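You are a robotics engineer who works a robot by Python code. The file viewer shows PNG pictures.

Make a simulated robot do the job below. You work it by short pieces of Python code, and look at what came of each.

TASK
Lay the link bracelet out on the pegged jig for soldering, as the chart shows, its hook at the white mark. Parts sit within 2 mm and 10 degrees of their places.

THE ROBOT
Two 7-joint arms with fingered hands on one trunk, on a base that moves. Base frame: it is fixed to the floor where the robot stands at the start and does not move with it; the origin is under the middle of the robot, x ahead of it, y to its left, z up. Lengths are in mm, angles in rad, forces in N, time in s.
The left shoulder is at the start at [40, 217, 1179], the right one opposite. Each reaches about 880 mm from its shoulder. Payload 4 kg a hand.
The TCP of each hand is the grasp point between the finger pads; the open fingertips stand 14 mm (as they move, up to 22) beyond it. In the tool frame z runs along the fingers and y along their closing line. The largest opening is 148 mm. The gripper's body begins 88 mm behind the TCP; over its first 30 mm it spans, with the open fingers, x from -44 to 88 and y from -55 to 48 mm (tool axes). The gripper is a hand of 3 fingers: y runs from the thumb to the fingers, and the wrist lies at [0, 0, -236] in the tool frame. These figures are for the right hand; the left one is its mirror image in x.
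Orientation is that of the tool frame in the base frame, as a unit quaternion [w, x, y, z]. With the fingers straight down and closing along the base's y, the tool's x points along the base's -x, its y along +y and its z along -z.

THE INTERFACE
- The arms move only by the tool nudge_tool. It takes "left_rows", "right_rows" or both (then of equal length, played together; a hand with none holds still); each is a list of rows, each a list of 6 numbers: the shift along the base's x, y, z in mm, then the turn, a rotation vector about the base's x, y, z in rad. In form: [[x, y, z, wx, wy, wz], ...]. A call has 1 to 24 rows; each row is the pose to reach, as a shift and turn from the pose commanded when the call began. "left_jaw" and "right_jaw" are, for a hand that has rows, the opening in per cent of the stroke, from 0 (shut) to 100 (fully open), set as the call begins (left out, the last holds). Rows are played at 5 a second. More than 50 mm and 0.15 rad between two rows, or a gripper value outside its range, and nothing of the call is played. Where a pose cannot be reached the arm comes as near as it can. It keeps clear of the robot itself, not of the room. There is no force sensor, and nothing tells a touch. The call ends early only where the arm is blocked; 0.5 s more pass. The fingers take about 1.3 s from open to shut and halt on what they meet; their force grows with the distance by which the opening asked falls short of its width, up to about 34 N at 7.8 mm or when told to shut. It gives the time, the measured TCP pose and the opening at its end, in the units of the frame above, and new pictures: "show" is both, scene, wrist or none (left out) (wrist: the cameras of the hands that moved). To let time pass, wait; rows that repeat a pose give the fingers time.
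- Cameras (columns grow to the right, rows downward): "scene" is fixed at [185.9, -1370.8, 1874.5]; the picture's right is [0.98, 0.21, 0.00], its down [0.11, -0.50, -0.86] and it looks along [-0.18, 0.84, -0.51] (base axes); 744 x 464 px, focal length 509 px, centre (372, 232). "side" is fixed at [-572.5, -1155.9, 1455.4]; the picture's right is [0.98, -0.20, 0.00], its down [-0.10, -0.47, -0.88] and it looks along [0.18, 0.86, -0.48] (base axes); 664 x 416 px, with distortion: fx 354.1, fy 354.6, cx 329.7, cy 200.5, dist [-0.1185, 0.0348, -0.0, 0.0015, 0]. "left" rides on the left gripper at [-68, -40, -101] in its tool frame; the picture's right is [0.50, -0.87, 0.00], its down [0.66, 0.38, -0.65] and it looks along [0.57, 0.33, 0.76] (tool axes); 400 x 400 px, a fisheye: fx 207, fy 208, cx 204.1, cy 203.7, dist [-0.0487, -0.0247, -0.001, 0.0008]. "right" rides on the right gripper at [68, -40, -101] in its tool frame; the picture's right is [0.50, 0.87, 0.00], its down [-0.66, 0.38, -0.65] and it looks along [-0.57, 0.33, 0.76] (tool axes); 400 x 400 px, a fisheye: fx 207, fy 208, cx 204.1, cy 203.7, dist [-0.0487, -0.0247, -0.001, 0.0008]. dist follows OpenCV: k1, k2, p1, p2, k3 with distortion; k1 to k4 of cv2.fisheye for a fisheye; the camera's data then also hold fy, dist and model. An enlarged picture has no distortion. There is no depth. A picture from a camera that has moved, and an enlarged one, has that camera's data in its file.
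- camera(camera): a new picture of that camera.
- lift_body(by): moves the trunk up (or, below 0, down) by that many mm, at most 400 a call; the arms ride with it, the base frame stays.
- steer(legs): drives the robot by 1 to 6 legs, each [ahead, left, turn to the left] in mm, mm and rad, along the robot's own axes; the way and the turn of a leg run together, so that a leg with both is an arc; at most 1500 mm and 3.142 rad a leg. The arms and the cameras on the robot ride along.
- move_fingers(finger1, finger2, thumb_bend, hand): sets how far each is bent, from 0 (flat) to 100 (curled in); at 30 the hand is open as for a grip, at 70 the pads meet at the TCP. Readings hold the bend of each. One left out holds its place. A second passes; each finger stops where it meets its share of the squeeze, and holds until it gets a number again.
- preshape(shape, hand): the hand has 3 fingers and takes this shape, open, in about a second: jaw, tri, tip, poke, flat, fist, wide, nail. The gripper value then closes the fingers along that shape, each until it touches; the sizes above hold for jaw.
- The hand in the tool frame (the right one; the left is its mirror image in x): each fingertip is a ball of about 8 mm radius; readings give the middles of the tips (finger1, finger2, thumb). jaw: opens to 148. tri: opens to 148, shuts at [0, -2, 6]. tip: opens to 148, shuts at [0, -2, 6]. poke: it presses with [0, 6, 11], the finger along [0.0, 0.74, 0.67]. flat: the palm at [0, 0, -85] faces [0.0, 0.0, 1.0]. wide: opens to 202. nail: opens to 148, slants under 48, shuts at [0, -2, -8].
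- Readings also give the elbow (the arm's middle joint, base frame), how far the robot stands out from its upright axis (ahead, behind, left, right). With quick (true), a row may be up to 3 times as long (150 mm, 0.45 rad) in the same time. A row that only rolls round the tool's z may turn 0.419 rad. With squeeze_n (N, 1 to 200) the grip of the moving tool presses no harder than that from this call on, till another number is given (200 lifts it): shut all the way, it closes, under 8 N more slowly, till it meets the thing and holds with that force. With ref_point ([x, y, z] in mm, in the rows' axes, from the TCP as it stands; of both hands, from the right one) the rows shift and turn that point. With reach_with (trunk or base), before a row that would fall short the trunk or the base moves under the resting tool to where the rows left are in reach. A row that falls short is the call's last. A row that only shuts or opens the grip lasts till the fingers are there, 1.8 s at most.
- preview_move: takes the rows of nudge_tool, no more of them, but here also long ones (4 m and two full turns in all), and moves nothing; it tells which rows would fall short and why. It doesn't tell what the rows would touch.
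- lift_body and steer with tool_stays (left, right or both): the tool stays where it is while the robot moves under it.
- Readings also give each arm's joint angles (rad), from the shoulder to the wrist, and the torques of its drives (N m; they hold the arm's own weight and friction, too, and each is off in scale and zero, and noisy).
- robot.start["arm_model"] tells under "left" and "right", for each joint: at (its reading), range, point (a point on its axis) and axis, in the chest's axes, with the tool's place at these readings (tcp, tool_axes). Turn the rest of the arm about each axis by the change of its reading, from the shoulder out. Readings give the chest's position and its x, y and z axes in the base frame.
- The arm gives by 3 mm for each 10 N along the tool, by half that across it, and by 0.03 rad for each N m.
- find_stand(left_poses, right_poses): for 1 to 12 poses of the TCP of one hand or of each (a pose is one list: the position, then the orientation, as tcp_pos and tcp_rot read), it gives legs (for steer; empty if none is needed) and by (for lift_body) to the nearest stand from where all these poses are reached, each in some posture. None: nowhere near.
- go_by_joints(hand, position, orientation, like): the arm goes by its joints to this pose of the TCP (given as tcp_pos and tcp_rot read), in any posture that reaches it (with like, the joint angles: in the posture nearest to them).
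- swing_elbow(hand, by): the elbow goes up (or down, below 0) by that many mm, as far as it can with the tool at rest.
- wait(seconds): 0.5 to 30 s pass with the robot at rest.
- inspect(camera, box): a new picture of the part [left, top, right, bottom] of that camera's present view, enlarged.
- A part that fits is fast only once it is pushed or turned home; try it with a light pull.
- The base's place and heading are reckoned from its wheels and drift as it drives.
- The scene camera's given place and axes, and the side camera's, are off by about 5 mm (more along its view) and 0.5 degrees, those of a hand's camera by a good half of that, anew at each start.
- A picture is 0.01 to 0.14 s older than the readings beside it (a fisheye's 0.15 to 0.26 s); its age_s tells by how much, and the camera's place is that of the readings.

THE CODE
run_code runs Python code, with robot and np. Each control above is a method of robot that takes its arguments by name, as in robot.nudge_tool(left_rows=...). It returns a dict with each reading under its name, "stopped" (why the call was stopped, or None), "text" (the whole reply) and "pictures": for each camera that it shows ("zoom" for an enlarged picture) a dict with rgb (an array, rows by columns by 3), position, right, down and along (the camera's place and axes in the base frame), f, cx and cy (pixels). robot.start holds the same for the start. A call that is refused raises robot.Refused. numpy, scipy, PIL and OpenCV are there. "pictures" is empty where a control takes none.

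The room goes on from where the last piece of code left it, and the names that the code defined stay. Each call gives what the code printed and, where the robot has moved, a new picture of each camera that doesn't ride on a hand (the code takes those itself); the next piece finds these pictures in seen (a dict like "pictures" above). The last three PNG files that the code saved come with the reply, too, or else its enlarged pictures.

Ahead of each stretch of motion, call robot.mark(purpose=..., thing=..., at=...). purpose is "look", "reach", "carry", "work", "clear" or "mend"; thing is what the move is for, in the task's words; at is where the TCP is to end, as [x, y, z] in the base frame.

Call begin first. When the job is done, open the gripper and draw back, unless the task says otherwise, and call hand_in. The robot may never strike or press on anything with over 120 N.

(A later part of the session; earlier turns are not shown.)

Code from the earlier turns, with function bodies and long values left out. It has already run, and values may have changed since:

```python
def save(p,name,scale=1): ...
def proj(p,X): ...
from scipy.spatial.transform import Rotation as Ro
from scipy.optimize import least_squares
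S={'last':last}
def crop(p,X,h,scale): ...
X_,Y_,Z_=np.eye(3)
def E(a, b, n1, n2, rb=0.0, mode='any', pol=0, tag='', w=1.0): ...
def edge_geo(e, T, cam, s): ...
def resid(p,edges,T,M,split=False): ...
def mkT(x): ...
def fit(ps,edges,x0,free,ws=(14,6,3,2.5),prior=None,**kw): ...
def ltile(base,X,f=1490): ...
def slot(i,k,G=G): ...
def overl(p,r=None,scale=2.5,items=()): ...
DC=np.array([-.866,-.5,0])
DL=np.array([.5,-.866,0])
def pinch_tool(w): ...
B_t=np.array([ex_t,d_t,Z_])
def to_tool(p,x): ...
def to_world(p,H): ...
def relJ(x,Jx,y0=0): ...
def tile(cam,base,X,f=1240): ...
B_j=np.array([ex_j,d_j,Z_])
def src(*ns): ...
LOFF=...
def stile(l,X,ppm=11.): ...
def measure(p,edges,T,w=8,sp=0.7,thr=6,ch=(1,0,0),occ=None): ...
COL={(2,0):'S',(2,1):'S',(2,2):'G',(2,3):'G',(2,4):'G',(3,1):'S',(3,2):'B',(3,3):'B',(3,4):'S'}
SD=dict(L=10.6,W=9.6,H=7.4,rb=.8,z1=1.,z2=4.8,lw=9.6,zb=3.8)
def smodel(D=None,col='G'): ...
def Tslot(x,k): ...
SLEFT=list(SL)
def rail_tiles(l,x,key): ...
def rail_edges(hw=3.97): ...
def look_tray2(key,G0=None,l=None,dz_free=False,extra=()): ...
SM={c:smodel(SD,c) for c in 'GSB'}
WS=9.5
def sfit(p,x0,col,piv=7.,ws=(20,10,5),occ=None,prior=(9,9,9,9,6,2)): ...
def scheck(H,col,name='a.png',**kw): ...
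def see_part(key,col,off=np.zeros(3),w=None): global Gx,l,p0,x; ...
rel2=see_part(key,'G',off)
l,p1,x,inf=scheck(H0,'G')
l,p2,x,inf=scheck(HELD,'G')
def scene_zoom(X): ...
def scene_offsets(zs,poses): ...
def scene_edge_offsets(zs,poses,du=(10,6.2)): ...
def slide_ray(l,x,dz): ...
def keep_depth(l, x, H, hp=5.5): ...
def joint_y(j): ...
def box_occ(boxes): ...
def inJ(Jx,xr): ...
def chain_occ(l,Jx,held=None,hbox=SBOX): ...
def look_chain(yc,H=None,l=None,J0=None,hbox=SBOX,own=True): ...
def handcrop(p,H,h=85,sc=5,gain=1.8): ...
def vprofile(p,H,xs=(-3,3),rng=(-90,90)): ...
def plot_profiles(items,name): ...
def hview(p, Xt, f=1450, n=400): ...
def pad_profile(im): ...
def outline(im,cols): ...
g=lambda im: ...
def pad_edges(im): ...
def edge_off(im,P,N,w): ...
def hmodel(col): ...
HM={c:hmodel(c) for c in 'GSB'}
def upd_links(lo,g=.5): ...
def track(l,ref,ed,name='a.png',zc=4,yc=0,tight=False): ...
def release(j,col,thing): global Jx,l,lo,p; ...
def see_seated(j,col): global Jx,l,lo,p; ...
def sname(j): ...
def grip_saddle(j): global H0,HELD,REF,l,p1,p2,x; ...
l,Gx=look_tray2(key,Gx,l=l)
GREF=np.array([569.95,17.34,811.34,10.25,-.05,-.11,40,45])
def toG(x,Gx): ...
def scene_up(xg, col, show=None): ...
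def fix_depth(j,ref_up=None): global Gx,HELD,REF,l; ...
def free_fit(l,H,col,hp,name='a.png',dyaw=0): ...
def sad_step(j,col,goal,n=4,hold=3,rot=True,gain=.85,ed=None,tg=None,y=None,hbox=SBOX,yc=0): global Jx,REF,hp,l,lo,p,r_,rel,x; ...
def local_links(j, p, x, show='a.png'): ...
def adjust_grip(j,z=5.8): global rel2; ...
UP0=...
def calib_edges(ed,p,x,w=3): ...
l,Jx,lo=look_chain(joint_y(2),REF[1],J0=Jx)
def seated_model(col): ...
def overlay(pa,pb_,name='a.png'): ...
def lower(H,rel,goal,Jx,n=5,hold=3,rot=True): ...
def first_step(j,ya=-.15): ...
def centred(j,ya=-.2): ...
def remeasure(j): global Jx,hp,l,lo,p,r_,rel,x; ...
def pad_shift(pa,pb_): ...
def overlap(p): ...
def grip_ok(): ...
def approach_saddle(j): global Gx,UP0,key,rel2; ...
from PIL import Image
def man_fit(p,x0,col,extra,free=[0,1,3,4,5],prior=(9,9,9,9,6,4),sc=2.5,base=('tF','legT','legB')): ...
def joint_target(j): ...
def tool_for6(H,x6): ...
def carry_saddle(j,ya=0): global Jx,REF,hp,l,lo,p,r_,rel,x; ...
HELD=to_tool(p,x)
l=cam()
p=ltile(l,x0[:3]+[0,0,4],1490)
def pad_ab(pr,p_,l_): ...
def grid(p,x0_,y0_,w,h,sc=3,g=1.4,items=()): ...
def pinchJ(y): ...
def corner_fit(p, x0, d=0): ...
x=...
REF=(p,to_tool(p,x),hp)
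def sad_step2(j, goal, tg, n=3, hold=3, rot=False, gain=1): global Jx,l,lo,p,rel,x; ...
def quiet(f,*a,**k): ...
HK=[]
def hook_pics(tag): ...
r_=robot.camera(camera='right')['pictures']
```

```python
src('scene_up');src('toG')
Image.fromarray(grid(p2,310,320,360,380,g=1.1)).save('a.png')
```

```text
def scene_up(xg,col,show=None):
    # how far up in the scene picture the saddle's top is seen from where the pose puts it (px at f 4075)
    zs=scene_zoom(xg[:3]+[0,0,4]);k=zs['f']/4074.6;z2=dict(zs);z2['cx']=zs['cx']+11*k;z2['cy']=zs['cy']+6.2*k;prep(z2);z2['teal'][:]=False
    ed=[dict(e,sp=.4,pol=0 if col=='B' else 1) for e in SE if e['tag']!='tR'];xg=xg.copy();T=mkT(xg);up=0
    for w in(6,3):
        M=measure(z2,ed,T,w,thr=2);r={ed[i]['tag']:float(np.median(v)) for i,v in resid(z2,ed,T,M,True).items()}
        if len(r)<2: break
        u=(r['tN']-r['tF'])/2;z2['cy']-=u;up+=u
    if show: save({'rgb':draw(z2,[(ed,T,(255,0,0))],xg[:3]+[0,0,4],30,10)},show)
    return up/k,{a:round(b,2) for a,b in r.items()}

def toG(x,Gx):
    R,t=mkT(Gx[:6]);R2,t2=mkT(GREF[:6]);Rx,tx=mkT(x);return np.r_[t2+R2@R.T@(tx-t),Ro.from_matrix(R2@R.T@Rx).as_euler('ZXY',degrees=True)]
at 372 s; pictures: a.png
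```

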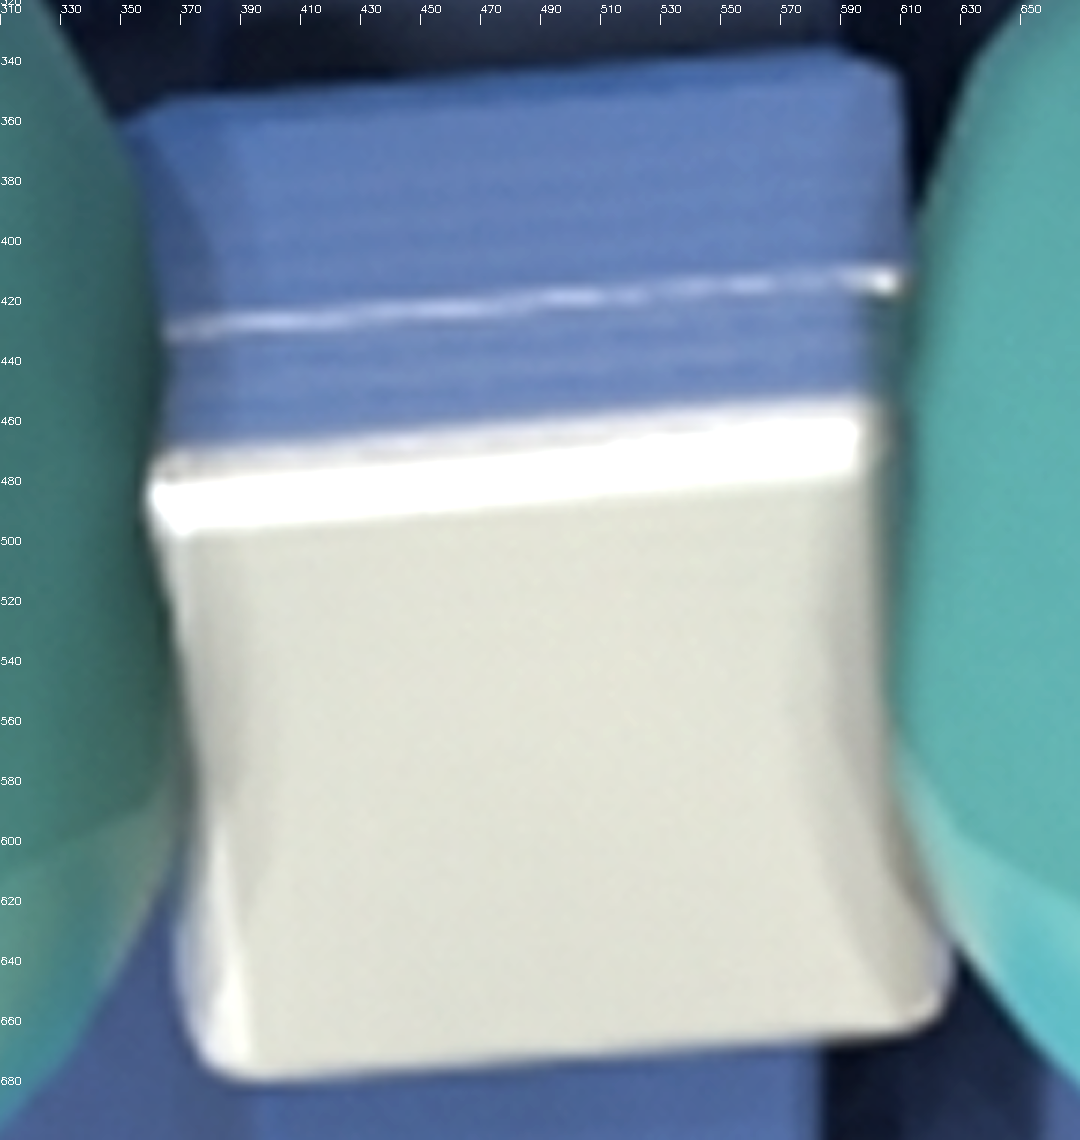

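```python
def hcrop(p,ex,col,x0,**k): return man_fit(p,x0,col,ex,prior=(9,9,9,9,6,4),base=('tF','legT'),**k)
xk=to_world(l,REF[1]);xk0=x.copy()
ex=[('legVR',(610.5,352)),('legVR',(612,375)),('legVR',(613,392)),('tL',(368,628)),('tL',(369,645)),('tR',(627.5,642))]
xm=hcrop(p2,ex,'S',xk0);print(xm-xk0,xm[3:]-Gx[3:6])
save({'rgb':overl(p2,items=[(SM['S'],mkT(xm),(255,0,255))])},'a.png')
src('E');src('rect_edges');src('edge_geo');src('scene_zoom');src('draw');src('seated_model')
zs=scene_zoom(slot(3,0,GREF)+[0,-4,4]);print(zs['f'],zs['rgb'].shape)
Image.fromarray(crop(zs,slot(3,0,GREF)+[0,-4,4],45,11)).save('b.png')
rc=robot.camera(camera='right')['pictures']['right'];pr=tile('right',rc,slot(3,0,GREF)+[0,-4,4],1490);print(np.linalg.norm(rc['position']-slot(3,0,GREF)),rc['position'])
Image.fromarray(crop(pr,slot(3,0,GREF)+[0,-4,4],70,7)).save('c.png')
```

```text
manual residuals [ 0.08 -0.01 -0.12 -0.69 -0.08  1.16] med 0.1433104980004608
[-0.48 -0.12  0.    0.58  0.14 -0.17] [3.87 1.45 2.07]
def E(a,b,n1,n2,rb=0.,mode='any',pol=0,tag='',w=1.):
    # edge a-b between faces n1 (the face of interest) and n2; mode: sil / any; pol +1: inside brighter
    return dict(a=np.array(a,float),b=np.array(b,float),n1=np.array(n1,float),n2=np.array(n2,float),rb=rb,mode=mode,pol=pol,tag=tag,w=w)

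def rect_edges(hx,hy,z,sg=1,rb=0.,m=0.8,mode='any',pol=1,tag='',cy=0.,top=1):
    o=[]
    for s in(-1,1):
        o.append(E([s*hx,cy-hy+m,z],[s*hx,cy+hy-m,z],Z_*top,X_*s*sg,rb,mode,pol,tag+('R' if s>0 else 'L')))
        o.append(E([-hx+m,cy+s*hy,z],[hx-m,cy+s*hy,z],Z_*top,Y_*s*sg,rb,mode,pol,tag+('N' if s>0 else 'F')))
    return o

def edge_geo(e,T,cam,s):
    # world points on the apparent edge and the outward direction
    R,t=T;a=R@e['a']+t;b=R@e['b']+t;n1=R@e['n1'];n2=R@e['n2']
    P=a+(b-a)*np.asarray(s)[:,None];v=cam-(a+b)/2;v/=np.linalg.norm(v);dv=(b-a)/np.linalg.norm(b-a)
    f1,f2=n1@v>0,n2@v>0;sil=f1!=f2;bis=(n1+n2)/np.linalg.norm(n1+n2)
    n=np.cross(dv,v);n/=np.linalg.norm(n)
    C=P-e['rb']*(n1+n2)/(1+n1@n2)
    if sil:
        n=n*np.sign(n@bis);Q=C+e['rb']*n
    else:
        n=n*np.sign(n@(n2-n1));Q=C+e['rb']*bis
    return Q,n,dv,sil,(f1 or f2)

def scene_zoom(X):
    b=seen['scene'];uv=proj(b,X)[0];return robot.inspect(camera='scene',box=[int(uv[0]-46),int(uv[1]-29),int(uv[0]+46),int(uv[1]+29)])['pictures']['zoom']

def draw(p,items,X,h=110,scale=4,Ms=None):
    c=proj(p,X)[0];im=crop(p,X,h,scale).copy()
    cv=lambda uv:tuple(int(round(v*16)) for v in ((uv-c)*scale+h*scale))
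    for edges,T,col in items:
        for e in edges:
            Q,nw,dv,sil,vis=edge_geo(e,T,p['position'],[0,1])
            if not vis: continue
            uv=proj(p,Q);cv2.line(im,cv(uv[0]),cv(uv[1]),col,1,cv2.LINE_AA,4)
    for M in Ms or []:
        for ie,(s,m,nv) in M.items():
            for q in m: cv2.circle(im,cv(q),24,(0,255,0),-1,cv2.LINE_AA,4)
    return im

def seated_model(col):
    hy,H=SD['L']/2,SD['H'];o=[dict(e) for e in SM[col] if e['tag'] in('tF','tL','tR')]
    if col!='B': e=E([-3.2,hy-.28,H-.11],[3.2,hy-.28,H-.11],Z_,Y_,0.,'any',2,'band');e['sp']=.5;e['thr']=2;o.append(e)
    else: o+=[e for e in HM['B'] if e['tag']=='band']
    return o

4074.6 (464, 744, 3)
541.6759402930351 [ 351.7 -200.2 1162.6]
at 372 s; pictures: a.png, b.png, c.png
```

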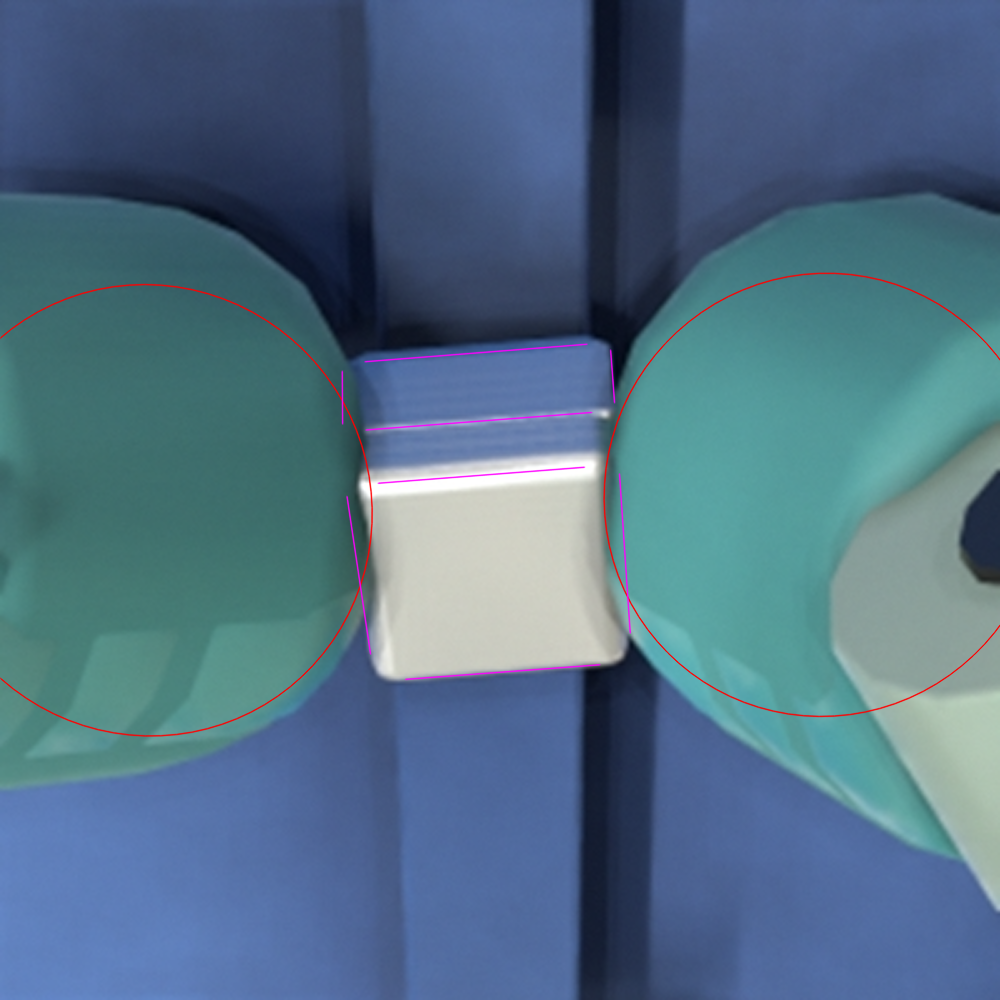

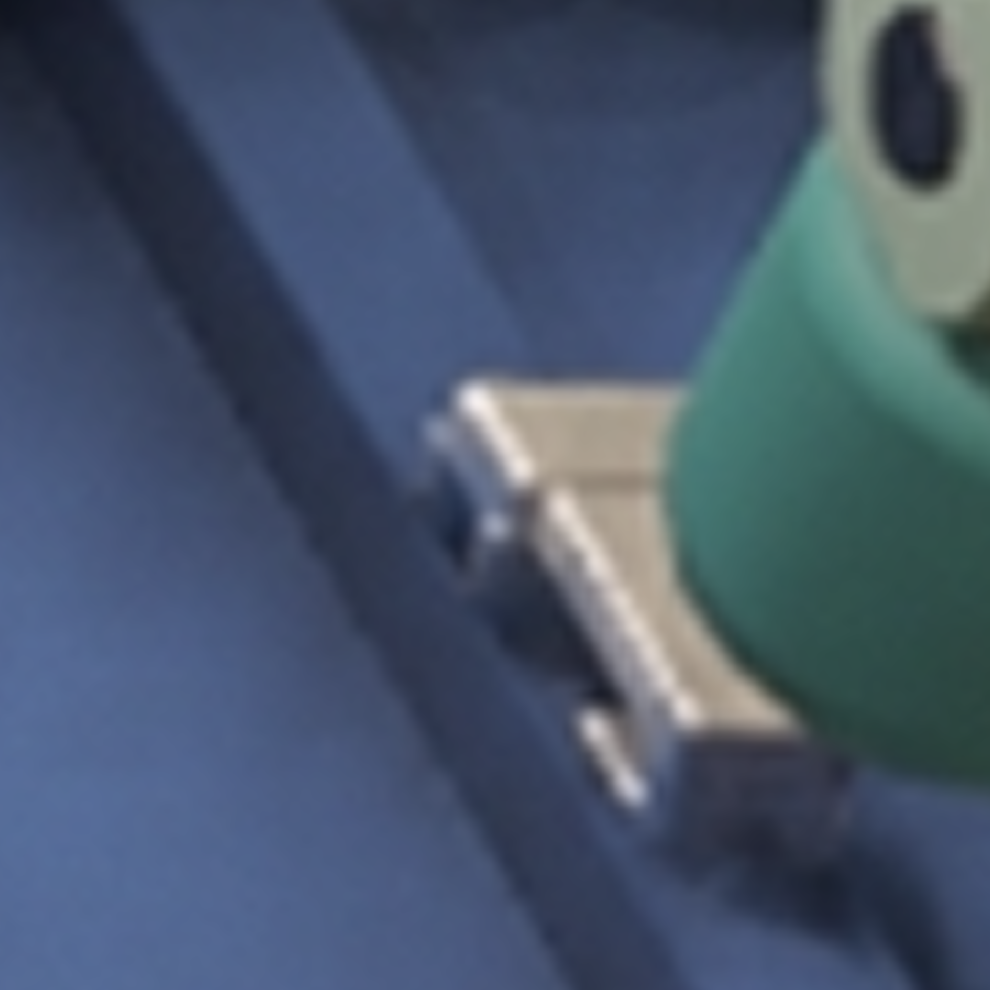

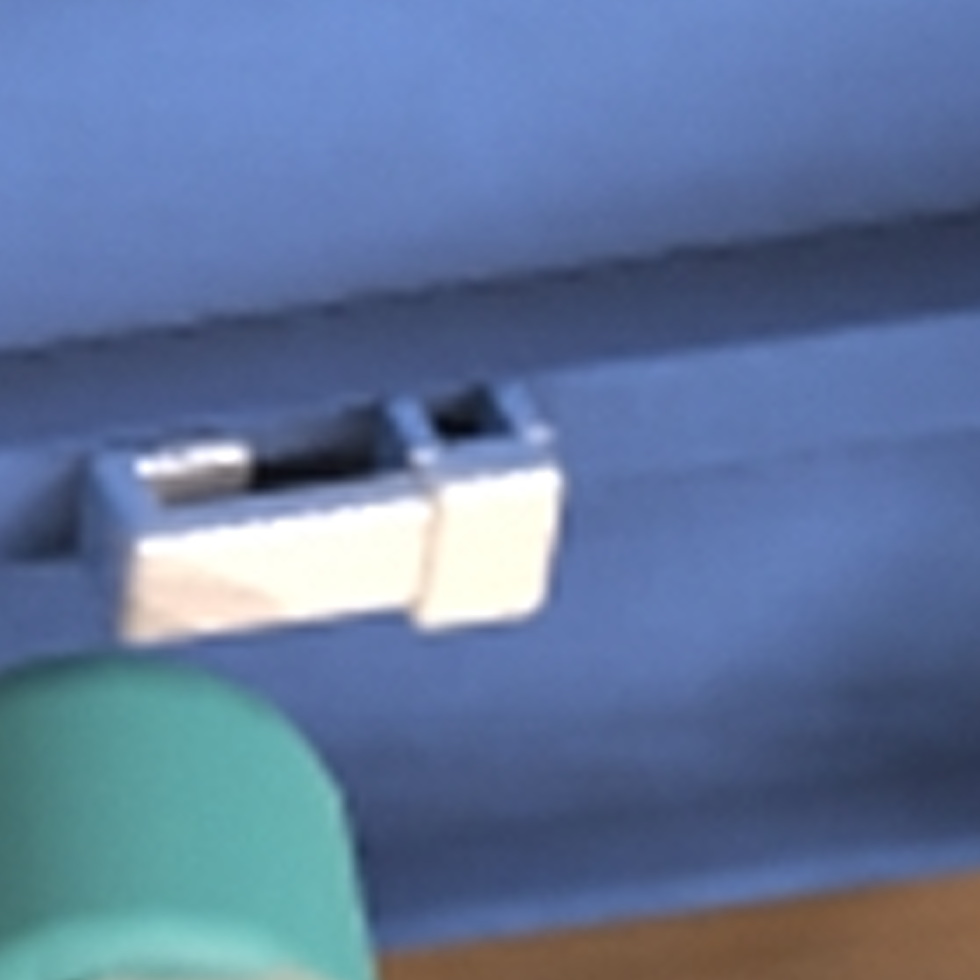

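```python
HD=dict(L=5.83,W=SD['W'],H=SD['H'],tw=7.,tl=13.,th=6.4,trb=.5)
def hook_model(D=None):
    D=D or HD;hy,hx,H=D['L']/2,D['W']/2,D['H'];ye=-hy-D['tl'];o=[]
    o.append(E([-hx,-hy+1,H],[-hx,hy-1,H],Z_,-X_,.8,'sil',0,'tL'));o.append(E([hx,-hy+1,H],[hx,hy-1,H],Z_,X_,.8,'sil',0,'tR'))
    o.append(dict(E([-4,hy,SD['z2']],[4,hy,SD['z2']],Y_,Z_,0,'any',2,'legT'),thr=2))
    o.append(dict(E([-3.2,hy-.28,H-.11],[3.2,hy-.28,H-.11],Z_,Y_,0,'any',2,'band'),sp=.5,thr=2))
    for s,t in((-1,'L'),(1,'R')):
        o.append(dict(E([s*hx,hy,1.15],[s*hx,hy,3.92],Y_,s*X_,0,'sil',0,'legV'+t),sp=.45))
        o.append(E([s*D['tw']/2,ye+1,D['th']],[s*D['tw']/2,-hy-1.8,D['th']],Z_,s*X_,D['trb'],'sil',0,'s'+t))
    o.append(dict(E([-D['tw']/2+.8,ye,D['th']],[D['tw']/2-.8,ye,D['th']],Z_,-Y_,D['trb'],'sil',0,'sF'),sp=.5))
    o.append(dict(E([-3,-hy,H],[3,-hy,H],Z_,-Y_,.8,'sil',0,'tF'),sp=.5,thr=2))
    return o
ph,Gh=HK[0];xh0=np.r_[slot(3,0,Gh),Gh[3:6]]
save({'rgb':overl(ph,items=[(hook_model(),mkT(xh0),(255,0,255))])},'a.png')
Image.fromarray(grid(ph,350,360,300,400,sc=2.5,g=1.1)).save('b.png')
```

```text
at 372 s; pictures: a.png, b.png
```

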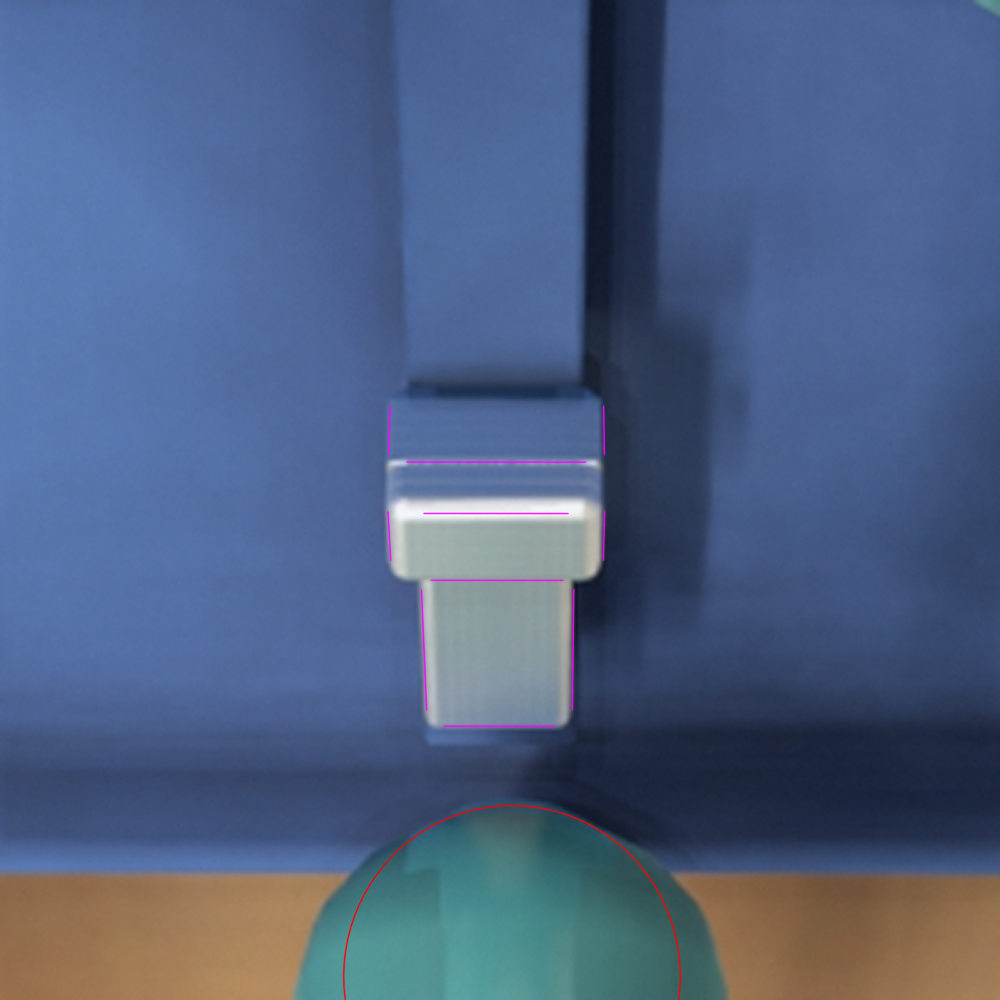

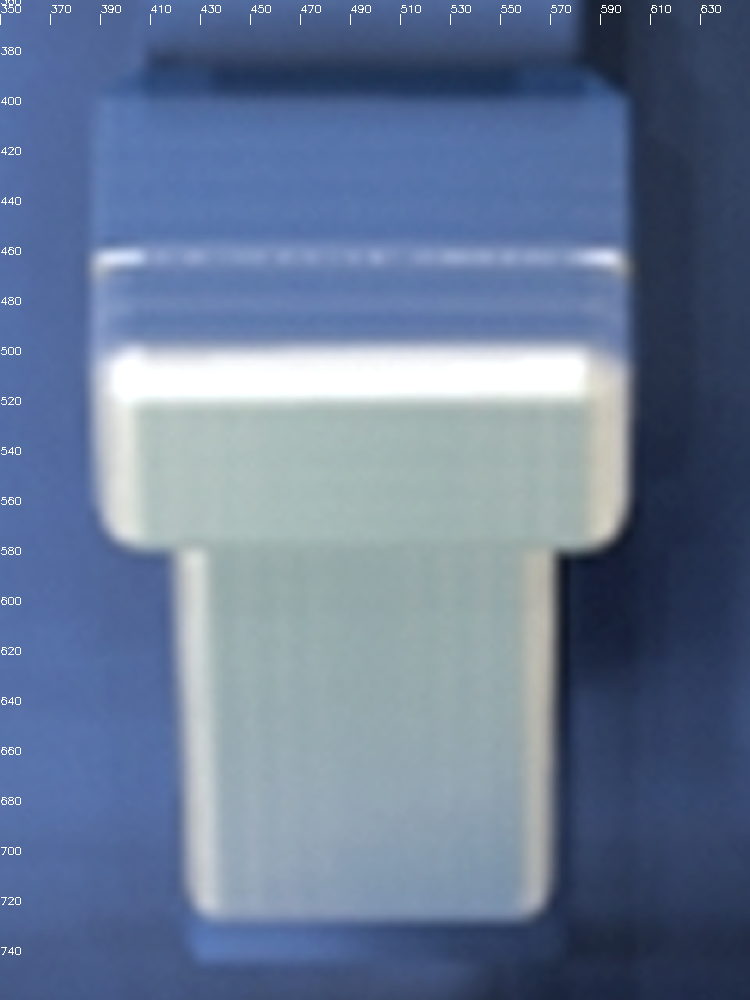

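```python
SM['H']=hook_model();COL[(3,0)]='H'
xo,inf=fit(ph,[e for e in SM['H'] if e['tag']!='band'],xh0,[0,1,3],ws=(4,2.5),thr=3);print((xo-xh0)[:3]@B_t.T,xo[3]-xh0[3],inf['n'],inf['med'],{SM['H'][i]['tag']:(round(float(np.median(r)),1),len(r)) for i,r in resid(ph,SM['H'],mkT(xo),measure(ph,SM['H'],mkT(xo),3,thr=3),True).items()})
SM['H']=[e for e in SM['H'] if e['tag']!='band']
if (3,0) not in SLEFT: SLEFT.append((3,0))
print(SLEFT)
x=xm.copy();hp0_=(l['tcp']+l['Rt']@pinch_tool(WS)-x[:3])[2]+.15;HELD=to_tool(l,x);REF=(p2,HELD,hp0_);print(hp0_)
fix_depth(5,UP0[0]);print(REF[2],toG(x,Gx)[:3]-slot(3,1,GREF))
```

```text
[-0.1  -0.06  0.  ] 0.18423294263840617 71 0.19809098763126806 {'tL': (-0.3, 5), 'tR': (-0.1, 5), 'legT': (-0.3, 11), 'band': (-0.1, 12), 'legVL': (0.1, 6), 'sL': (-0.1, 14), 'legVR': (-0.1, 6), 'sR': (-0.1, 14), 'sF': (0.5, 10)}
[(2, 4), (3, 3), (3, 4), (3, 0)]
4.54230754509174
tray [569.74  14.59 811.63  10.19  -0.06  -0.3 ] dz 0.00 0.21 350
scene -1.6235739969679015 {'tF': 0.27, 'tN': 0.27} depth fix -0.49485404972880825
4.828705379901906 [ 0.16 -0.18  4.51]
at 372 s; pictures: c.png
```

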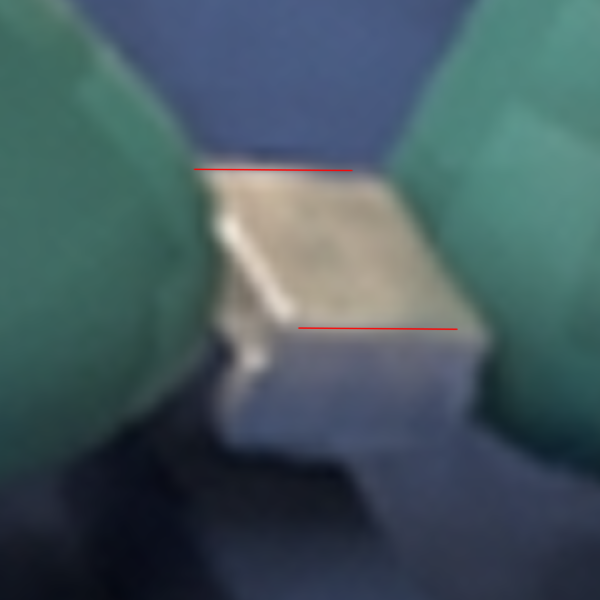

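```python
HELD=to_tool(l,slide_ray(l,to_world(l,HELD),-.1));REF=(p2,HELD,REF[2]+.1);S['roll']=1.4
print([e['tag'] for e in HM['S']])
HM0=dict(HM)
for c in 'GS': HM[c]=[e for e in HM0[c] if e['tag'][:4]!='legV']
carry_saddle(5,-.7)
```

```text
['tF', 'legVL', 'legVR', 'tip', 'band']
arc len 541 rows 16 step 44 up 100 80 part clear 23 top 910
t 376.1 stopped None tcp [538.9 549.5 858.5] err [-3.08 -2.36  1.49] rot err deg [ 0.21  0.21 -0.09]
L3 [ 0.2   0.19 -0.43] n57  L4 [0.12 0.01 3.04] n66  L5 [-0.3   0.03 -0.31] n97  L6 [-0.14  0.41  0.14] n36  L7 [-0.23  0.3  -0.02] n47  L8 [ 0.3   0.36 -1.59] n117
chain [515.56 670.44 828.95  11.87   0.09   0.01] 691 0.23
pads [[16.4, -11.9], [16.6, -13.6]] in hand dx dz yaw pitch roll [ 0.   -0.48  0.33 -3.16  0.01] pinch height 5.41 {'tF': (-1.5, 10), 'tip': (-0.2, 12), 'band': (0.1, 12)}
REL [ 0.31 -1.04 17.11  0.18 -3.17  0.09] target (array([-0.23,  0.21,  0.  ,  0.08,  0.  ,  1.4 ]), np.float64(0.49603495237380313), np.float64(0.6096688976092939)) overlap 0.8833664939534214
at 376 s; pictures: scene, side, a.png, b.png
```

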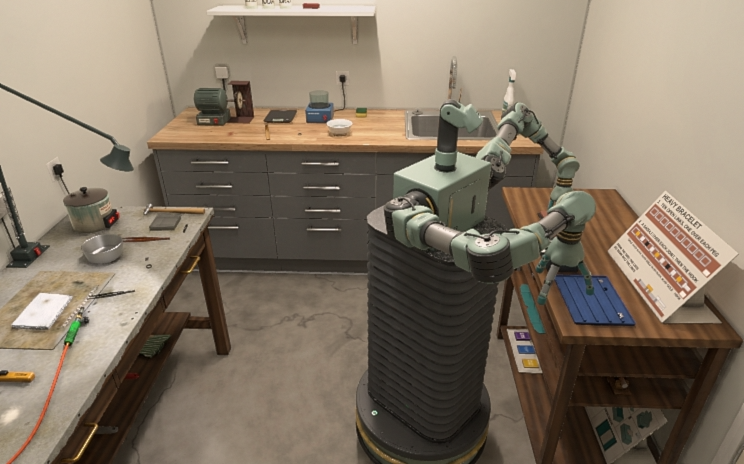

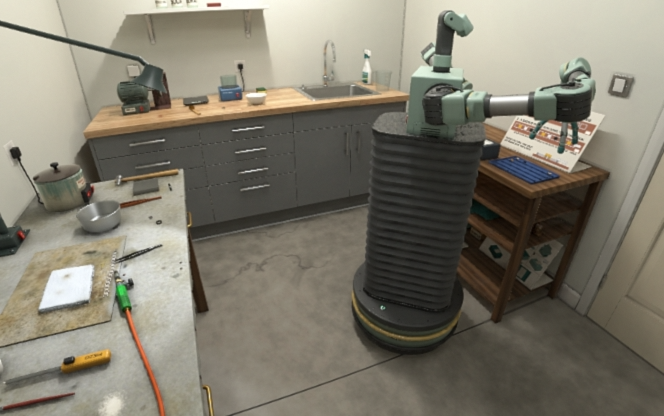

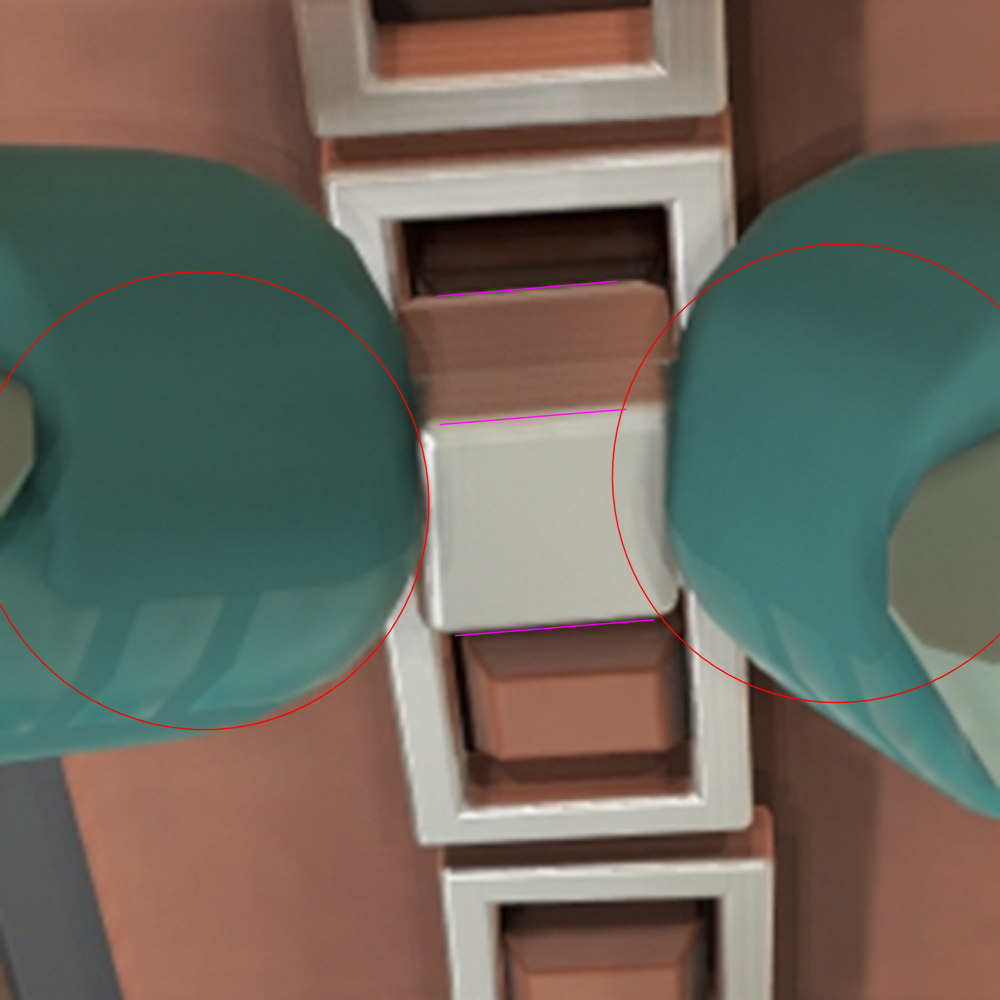

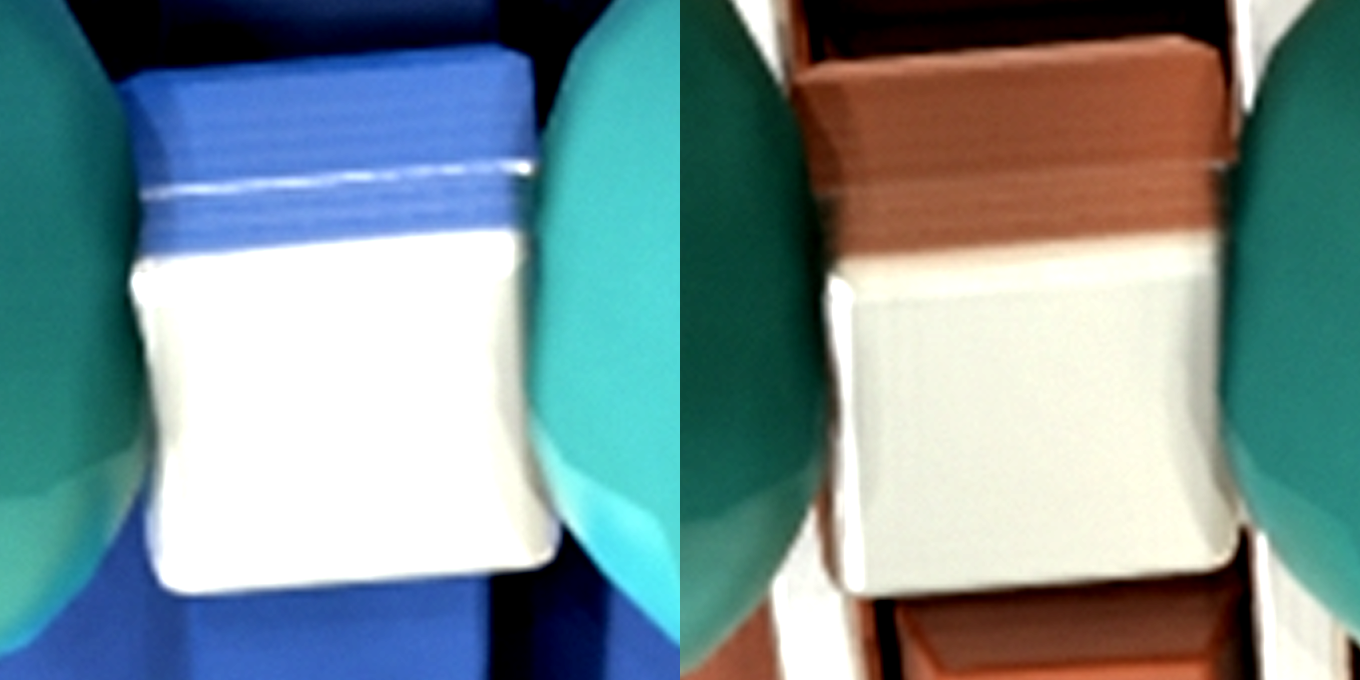

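```python
Image.fromarray(grid(p,360,265,360,380,g=1.2)).save('a.png')
```

```text
at 376 s; pictures: a.png
```

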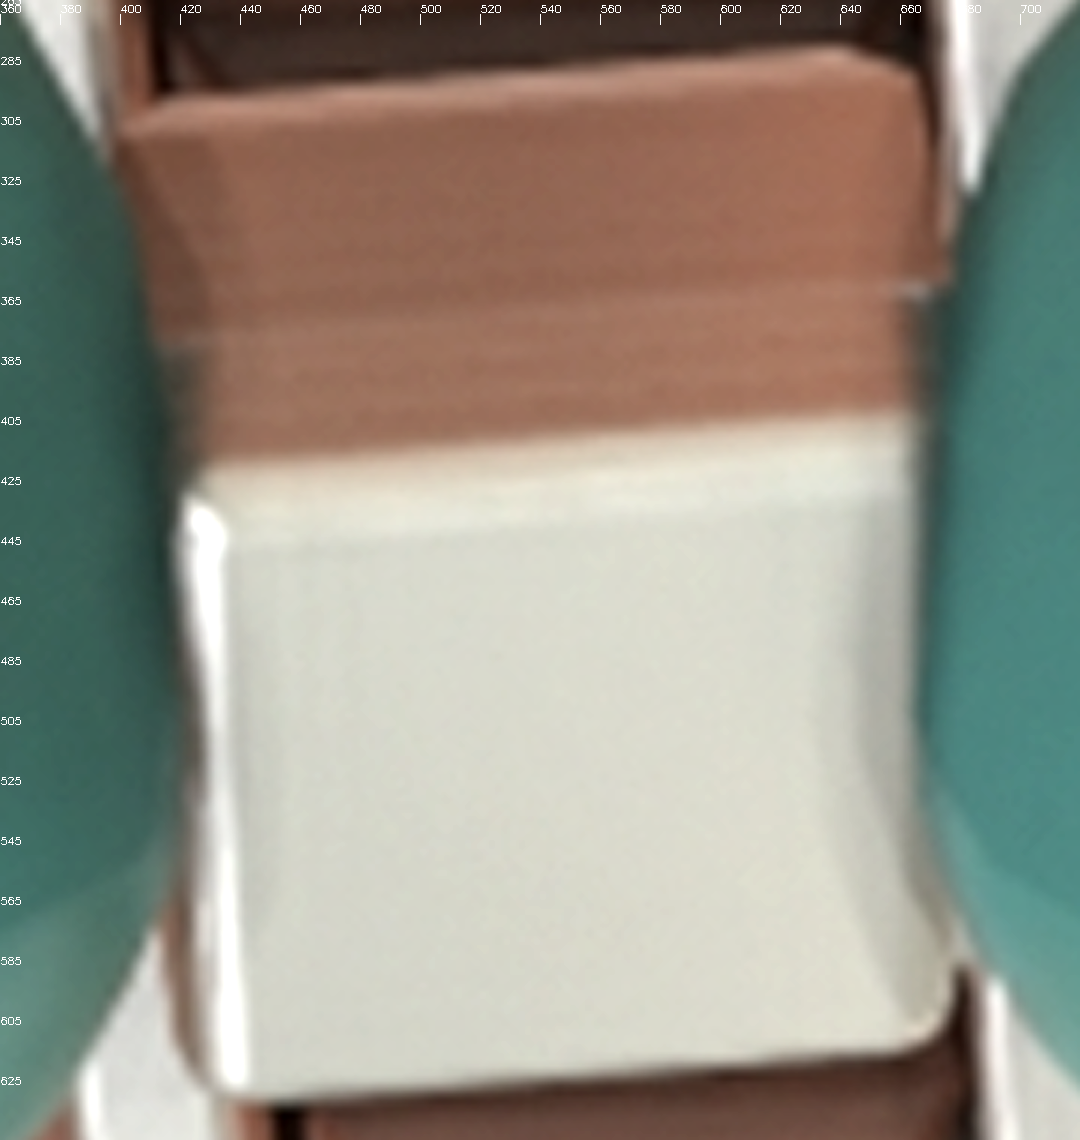

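```python
def mfit(p,x0,col,extra,piv=5.,slip=(.05,.15,.5),rp=(3,4,3),sc=2.5,E_=None):
    # pose from hand-read edge points; the gripped point may slip mostly downward
    E_=E_ or {e['tag']:e for e in HM0.get(col,[])+SM[col]};R0_,t0_=mkT(x0);pv=np.array([0,0,piv]) if np.isscalar(piv) else np.array(piv,float);C=t0_+R0_@pv
    def T(v):
        R=R0_@Ro.from_euler('ZXY',v[3:],degrees=True).as_matrix();return R,C+R0_@v[:3]-R@pv
    def f(v):
        r=[]
        for tag,uv in extra:
            Q=edge_geo(E_[tag],T(v),p['position'],[0,1])[0];a,b=proj(p,Q);u=(np.array(uv)+.5)/sc-.5;t=(b-a)/np.linalg.norm(b-a);r.append(2*((u-a)[0]*t[1]-(u-a)[1]*t[0]))
        return np.r_[r,v/np.r_[1.,slip[1],slip[2],rp]*.7]
    s=least_squares(f,np.zeros(6),loss='soft_l1',f_scale=1.);R,t=T(s.x);print('change',s.x,'res',np.round(s.fun[:-6]/2,1))
    return np.r_[t,Ro.from_matrix(R).as_euler('ZXY',degrees=True)]
def shifted(ref,p,l):
    ps,ab=pad_ab(ref[0],p,l);x0=to_world(l,ref[1]);x0[:3]+=l['Rt']@(DL*ab[0]+DC*ab[1]);return x0
ex=[('legVR',(666,297)),('legVR',(669,320)),('legVR',(672,345)),('tL',(414,580)),('tL',(416,600)),('tR',(678,592)),('legT',(470,375)),('legT',(560,369)),('legT',(660,361.5)),('tip',(440,296.5)),('tip',(620,282)),('tF',(470,631)),('tF',(640,617))]
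x0=shifted(S['ref0'],p,l);x=mfit(p,x0,'S',ex,piv=4.9);rel=relJ(x,Jx,joint_y(5))-joint_target(5)[0];print(rel,pinchJ(joint_y(5)))
ed=[e for e in HM0['S'] if e['tag'] in('tip',)]+[e for e in SM['S'] if e['tag']!='legB']
save({'rgb':overl(p,items=[(ed,mkT(x),(255,0,255))])},'a.png')
```

```text
change [ 0.   -0.1  -0.47 -1.94  1.71  2.04] res [ 0.1  0.  -0.1 -0.2 -0.3  1.   0.3 -0.1 -0.2 -0.2  0.  -0.1  0.2]
[ 0.14 -0.71 17.12 -2.22  1.65  2.12] [-1.1  -0.35 22.59]
at 376 s; pictures: a.png
```

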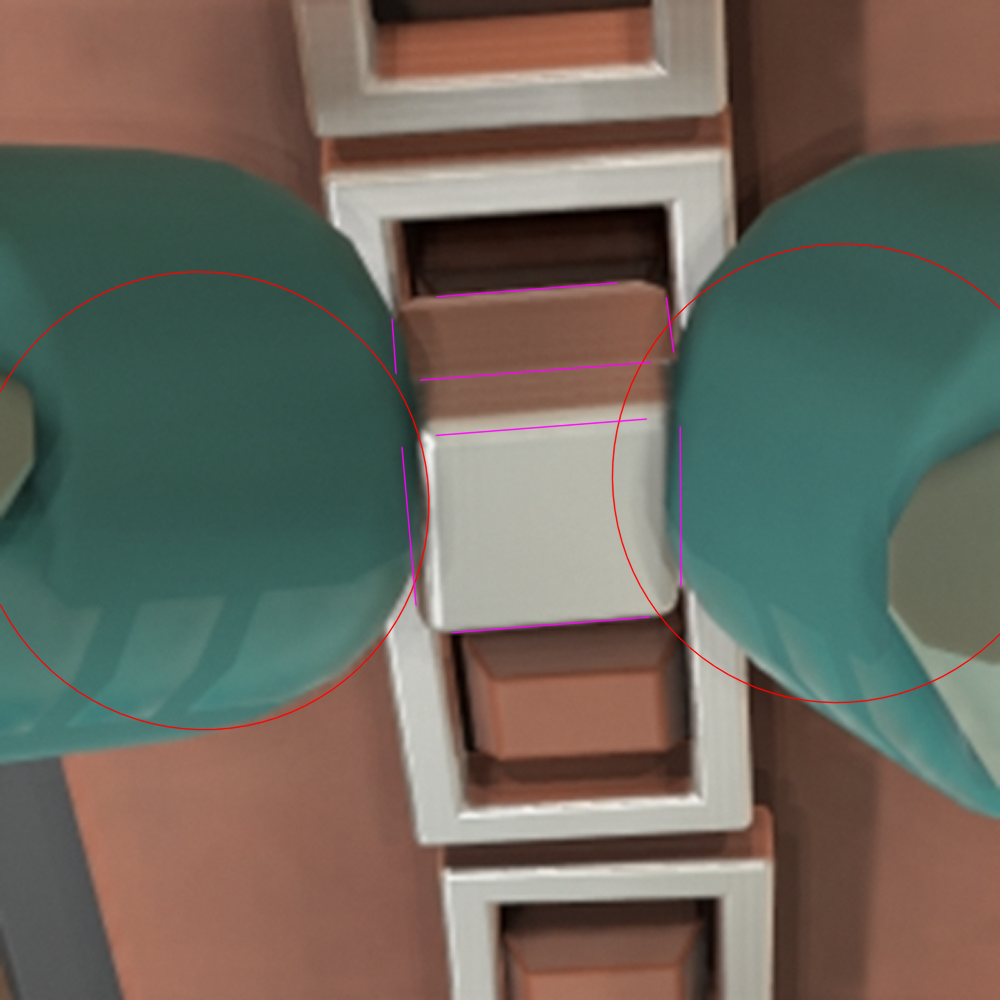

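```python
S['joff']=S['joff']+0.4*np.array([.17,-.33,0])@B_j
hp=5.4;REF=(p,to_tool(p,x),hp);S['roll']=2.6;tgj=joint_target(5)[0];rel=relJ(x,Jx,joint_y(5))-tgj
sad_step2(5,[0,-.65,7.7],tgj,n=7,hold=2,rot=True,gain=.8);local_links(5,p,x,None)
```

```text
t 378.5 stopped None tcp [538.9 552.2 849.4] err [-2.9  -0.01  1.67] rot err deg [ 0.1   0.21 -0.16]
L3 [ 0.29  0.17 -0.41] n57  L4 [0.07 0.09 3.1 ] n57  L5 [-0.24  0.01 -0.24] n39  L7 [-0.34  0.28 -0.09] n111  L8 [ 0.22  0.32 -2.03] n117
chain [516.35 668.94 828.28  11.91   0.08  -0.11] 692 0.19
REL [ 0.75  0.92  7.39 -0.04  0.03  0.2 ] arm err [ 0.72  1.58 -0.31] pads [[-25.1, 15.5], [-15.4, 15.0]] overlap 0.331071862136322 pinch [-0.57  1.39 12.84]
link y {5: {'iF': 0.11}, 6: {'oF': 0.36, 'iF': 0.41}} table 0.01 0.4
at 379 s; pictures: scene, side, a.png
```

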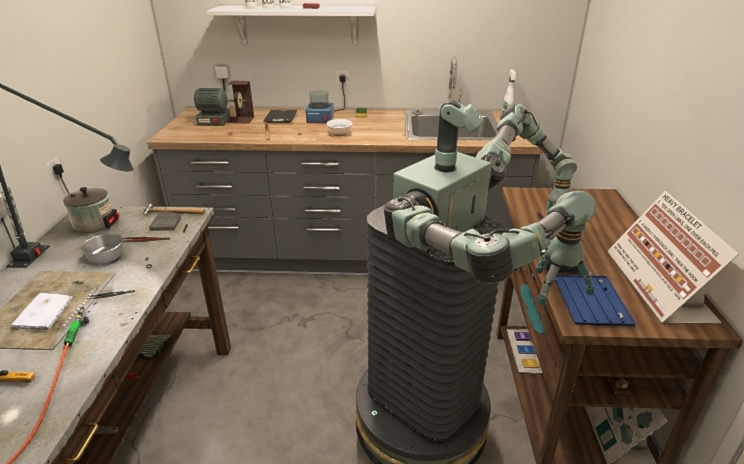

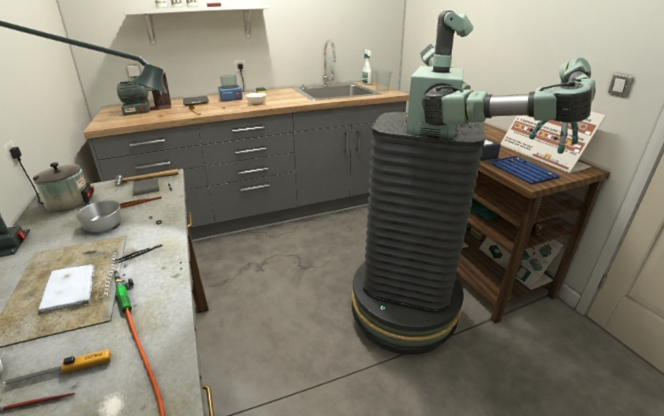

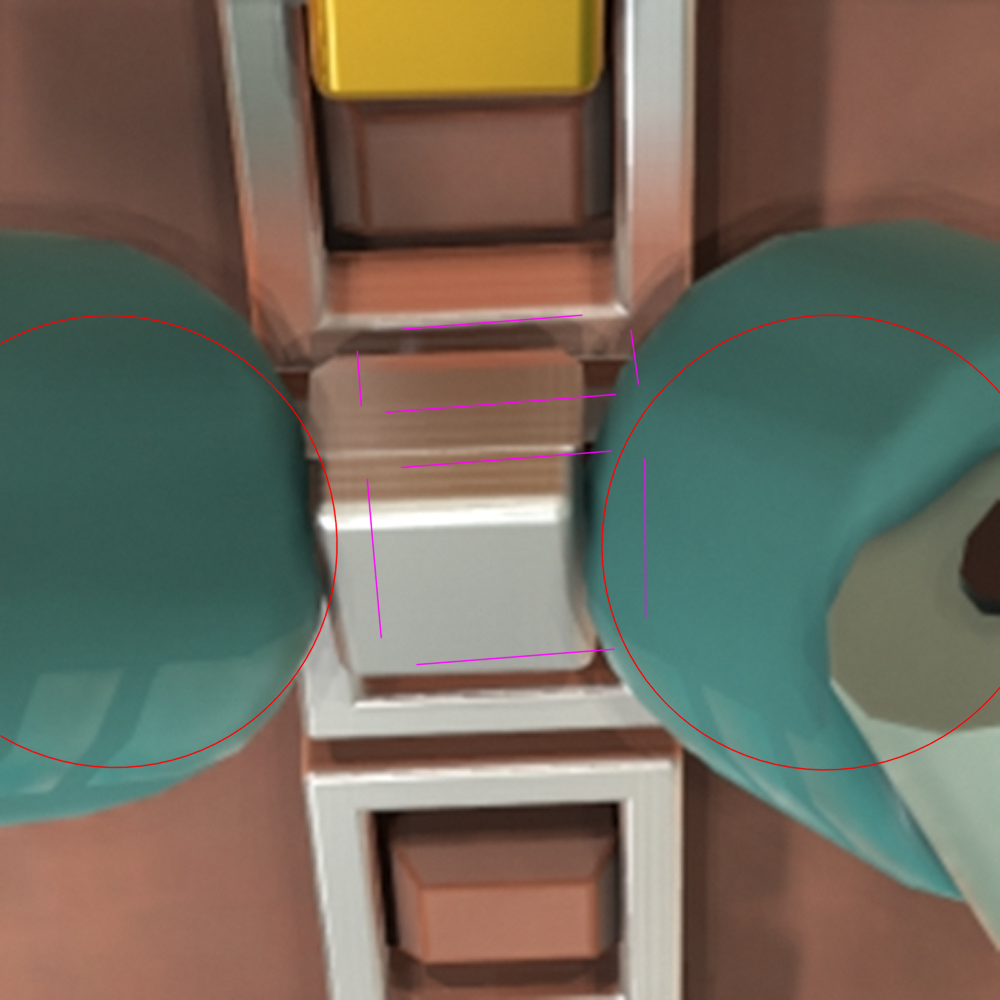

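```python
Image.fromarray(grid(p,275,320,360,380,g=1.2)).save('a.png');print(S['last']['left_fingertips'],S['last']['left_bend'],S['last']['left_finger_gap'])
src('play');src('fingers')
```

```text
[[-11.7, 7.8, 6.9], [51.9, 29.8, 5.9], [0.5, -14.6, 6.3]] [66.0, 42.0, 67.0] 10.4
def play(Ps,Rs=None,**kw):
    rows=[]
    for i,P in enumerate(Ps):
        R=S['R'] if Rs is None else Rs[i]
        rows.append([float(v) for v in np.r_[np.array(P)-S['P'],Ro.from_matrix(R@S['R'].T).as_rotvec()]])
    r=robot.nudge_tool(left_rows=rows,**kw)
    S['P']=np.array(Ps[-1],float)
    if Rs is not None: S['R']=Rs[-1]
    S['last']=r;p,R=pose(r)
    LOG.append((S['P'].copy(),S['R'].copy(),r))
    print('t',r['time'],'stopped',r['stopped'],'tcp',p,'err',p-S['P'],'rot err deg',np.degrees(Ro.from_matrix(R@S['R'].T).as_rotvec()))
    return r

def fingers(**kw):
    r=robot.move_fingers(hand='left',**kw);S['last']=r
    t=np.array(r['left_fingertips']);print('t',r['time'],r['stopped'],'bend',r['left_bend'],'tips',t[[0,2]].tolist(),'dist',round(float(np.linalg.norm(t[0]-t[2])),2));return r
at 379 s; pictures: a.png
```

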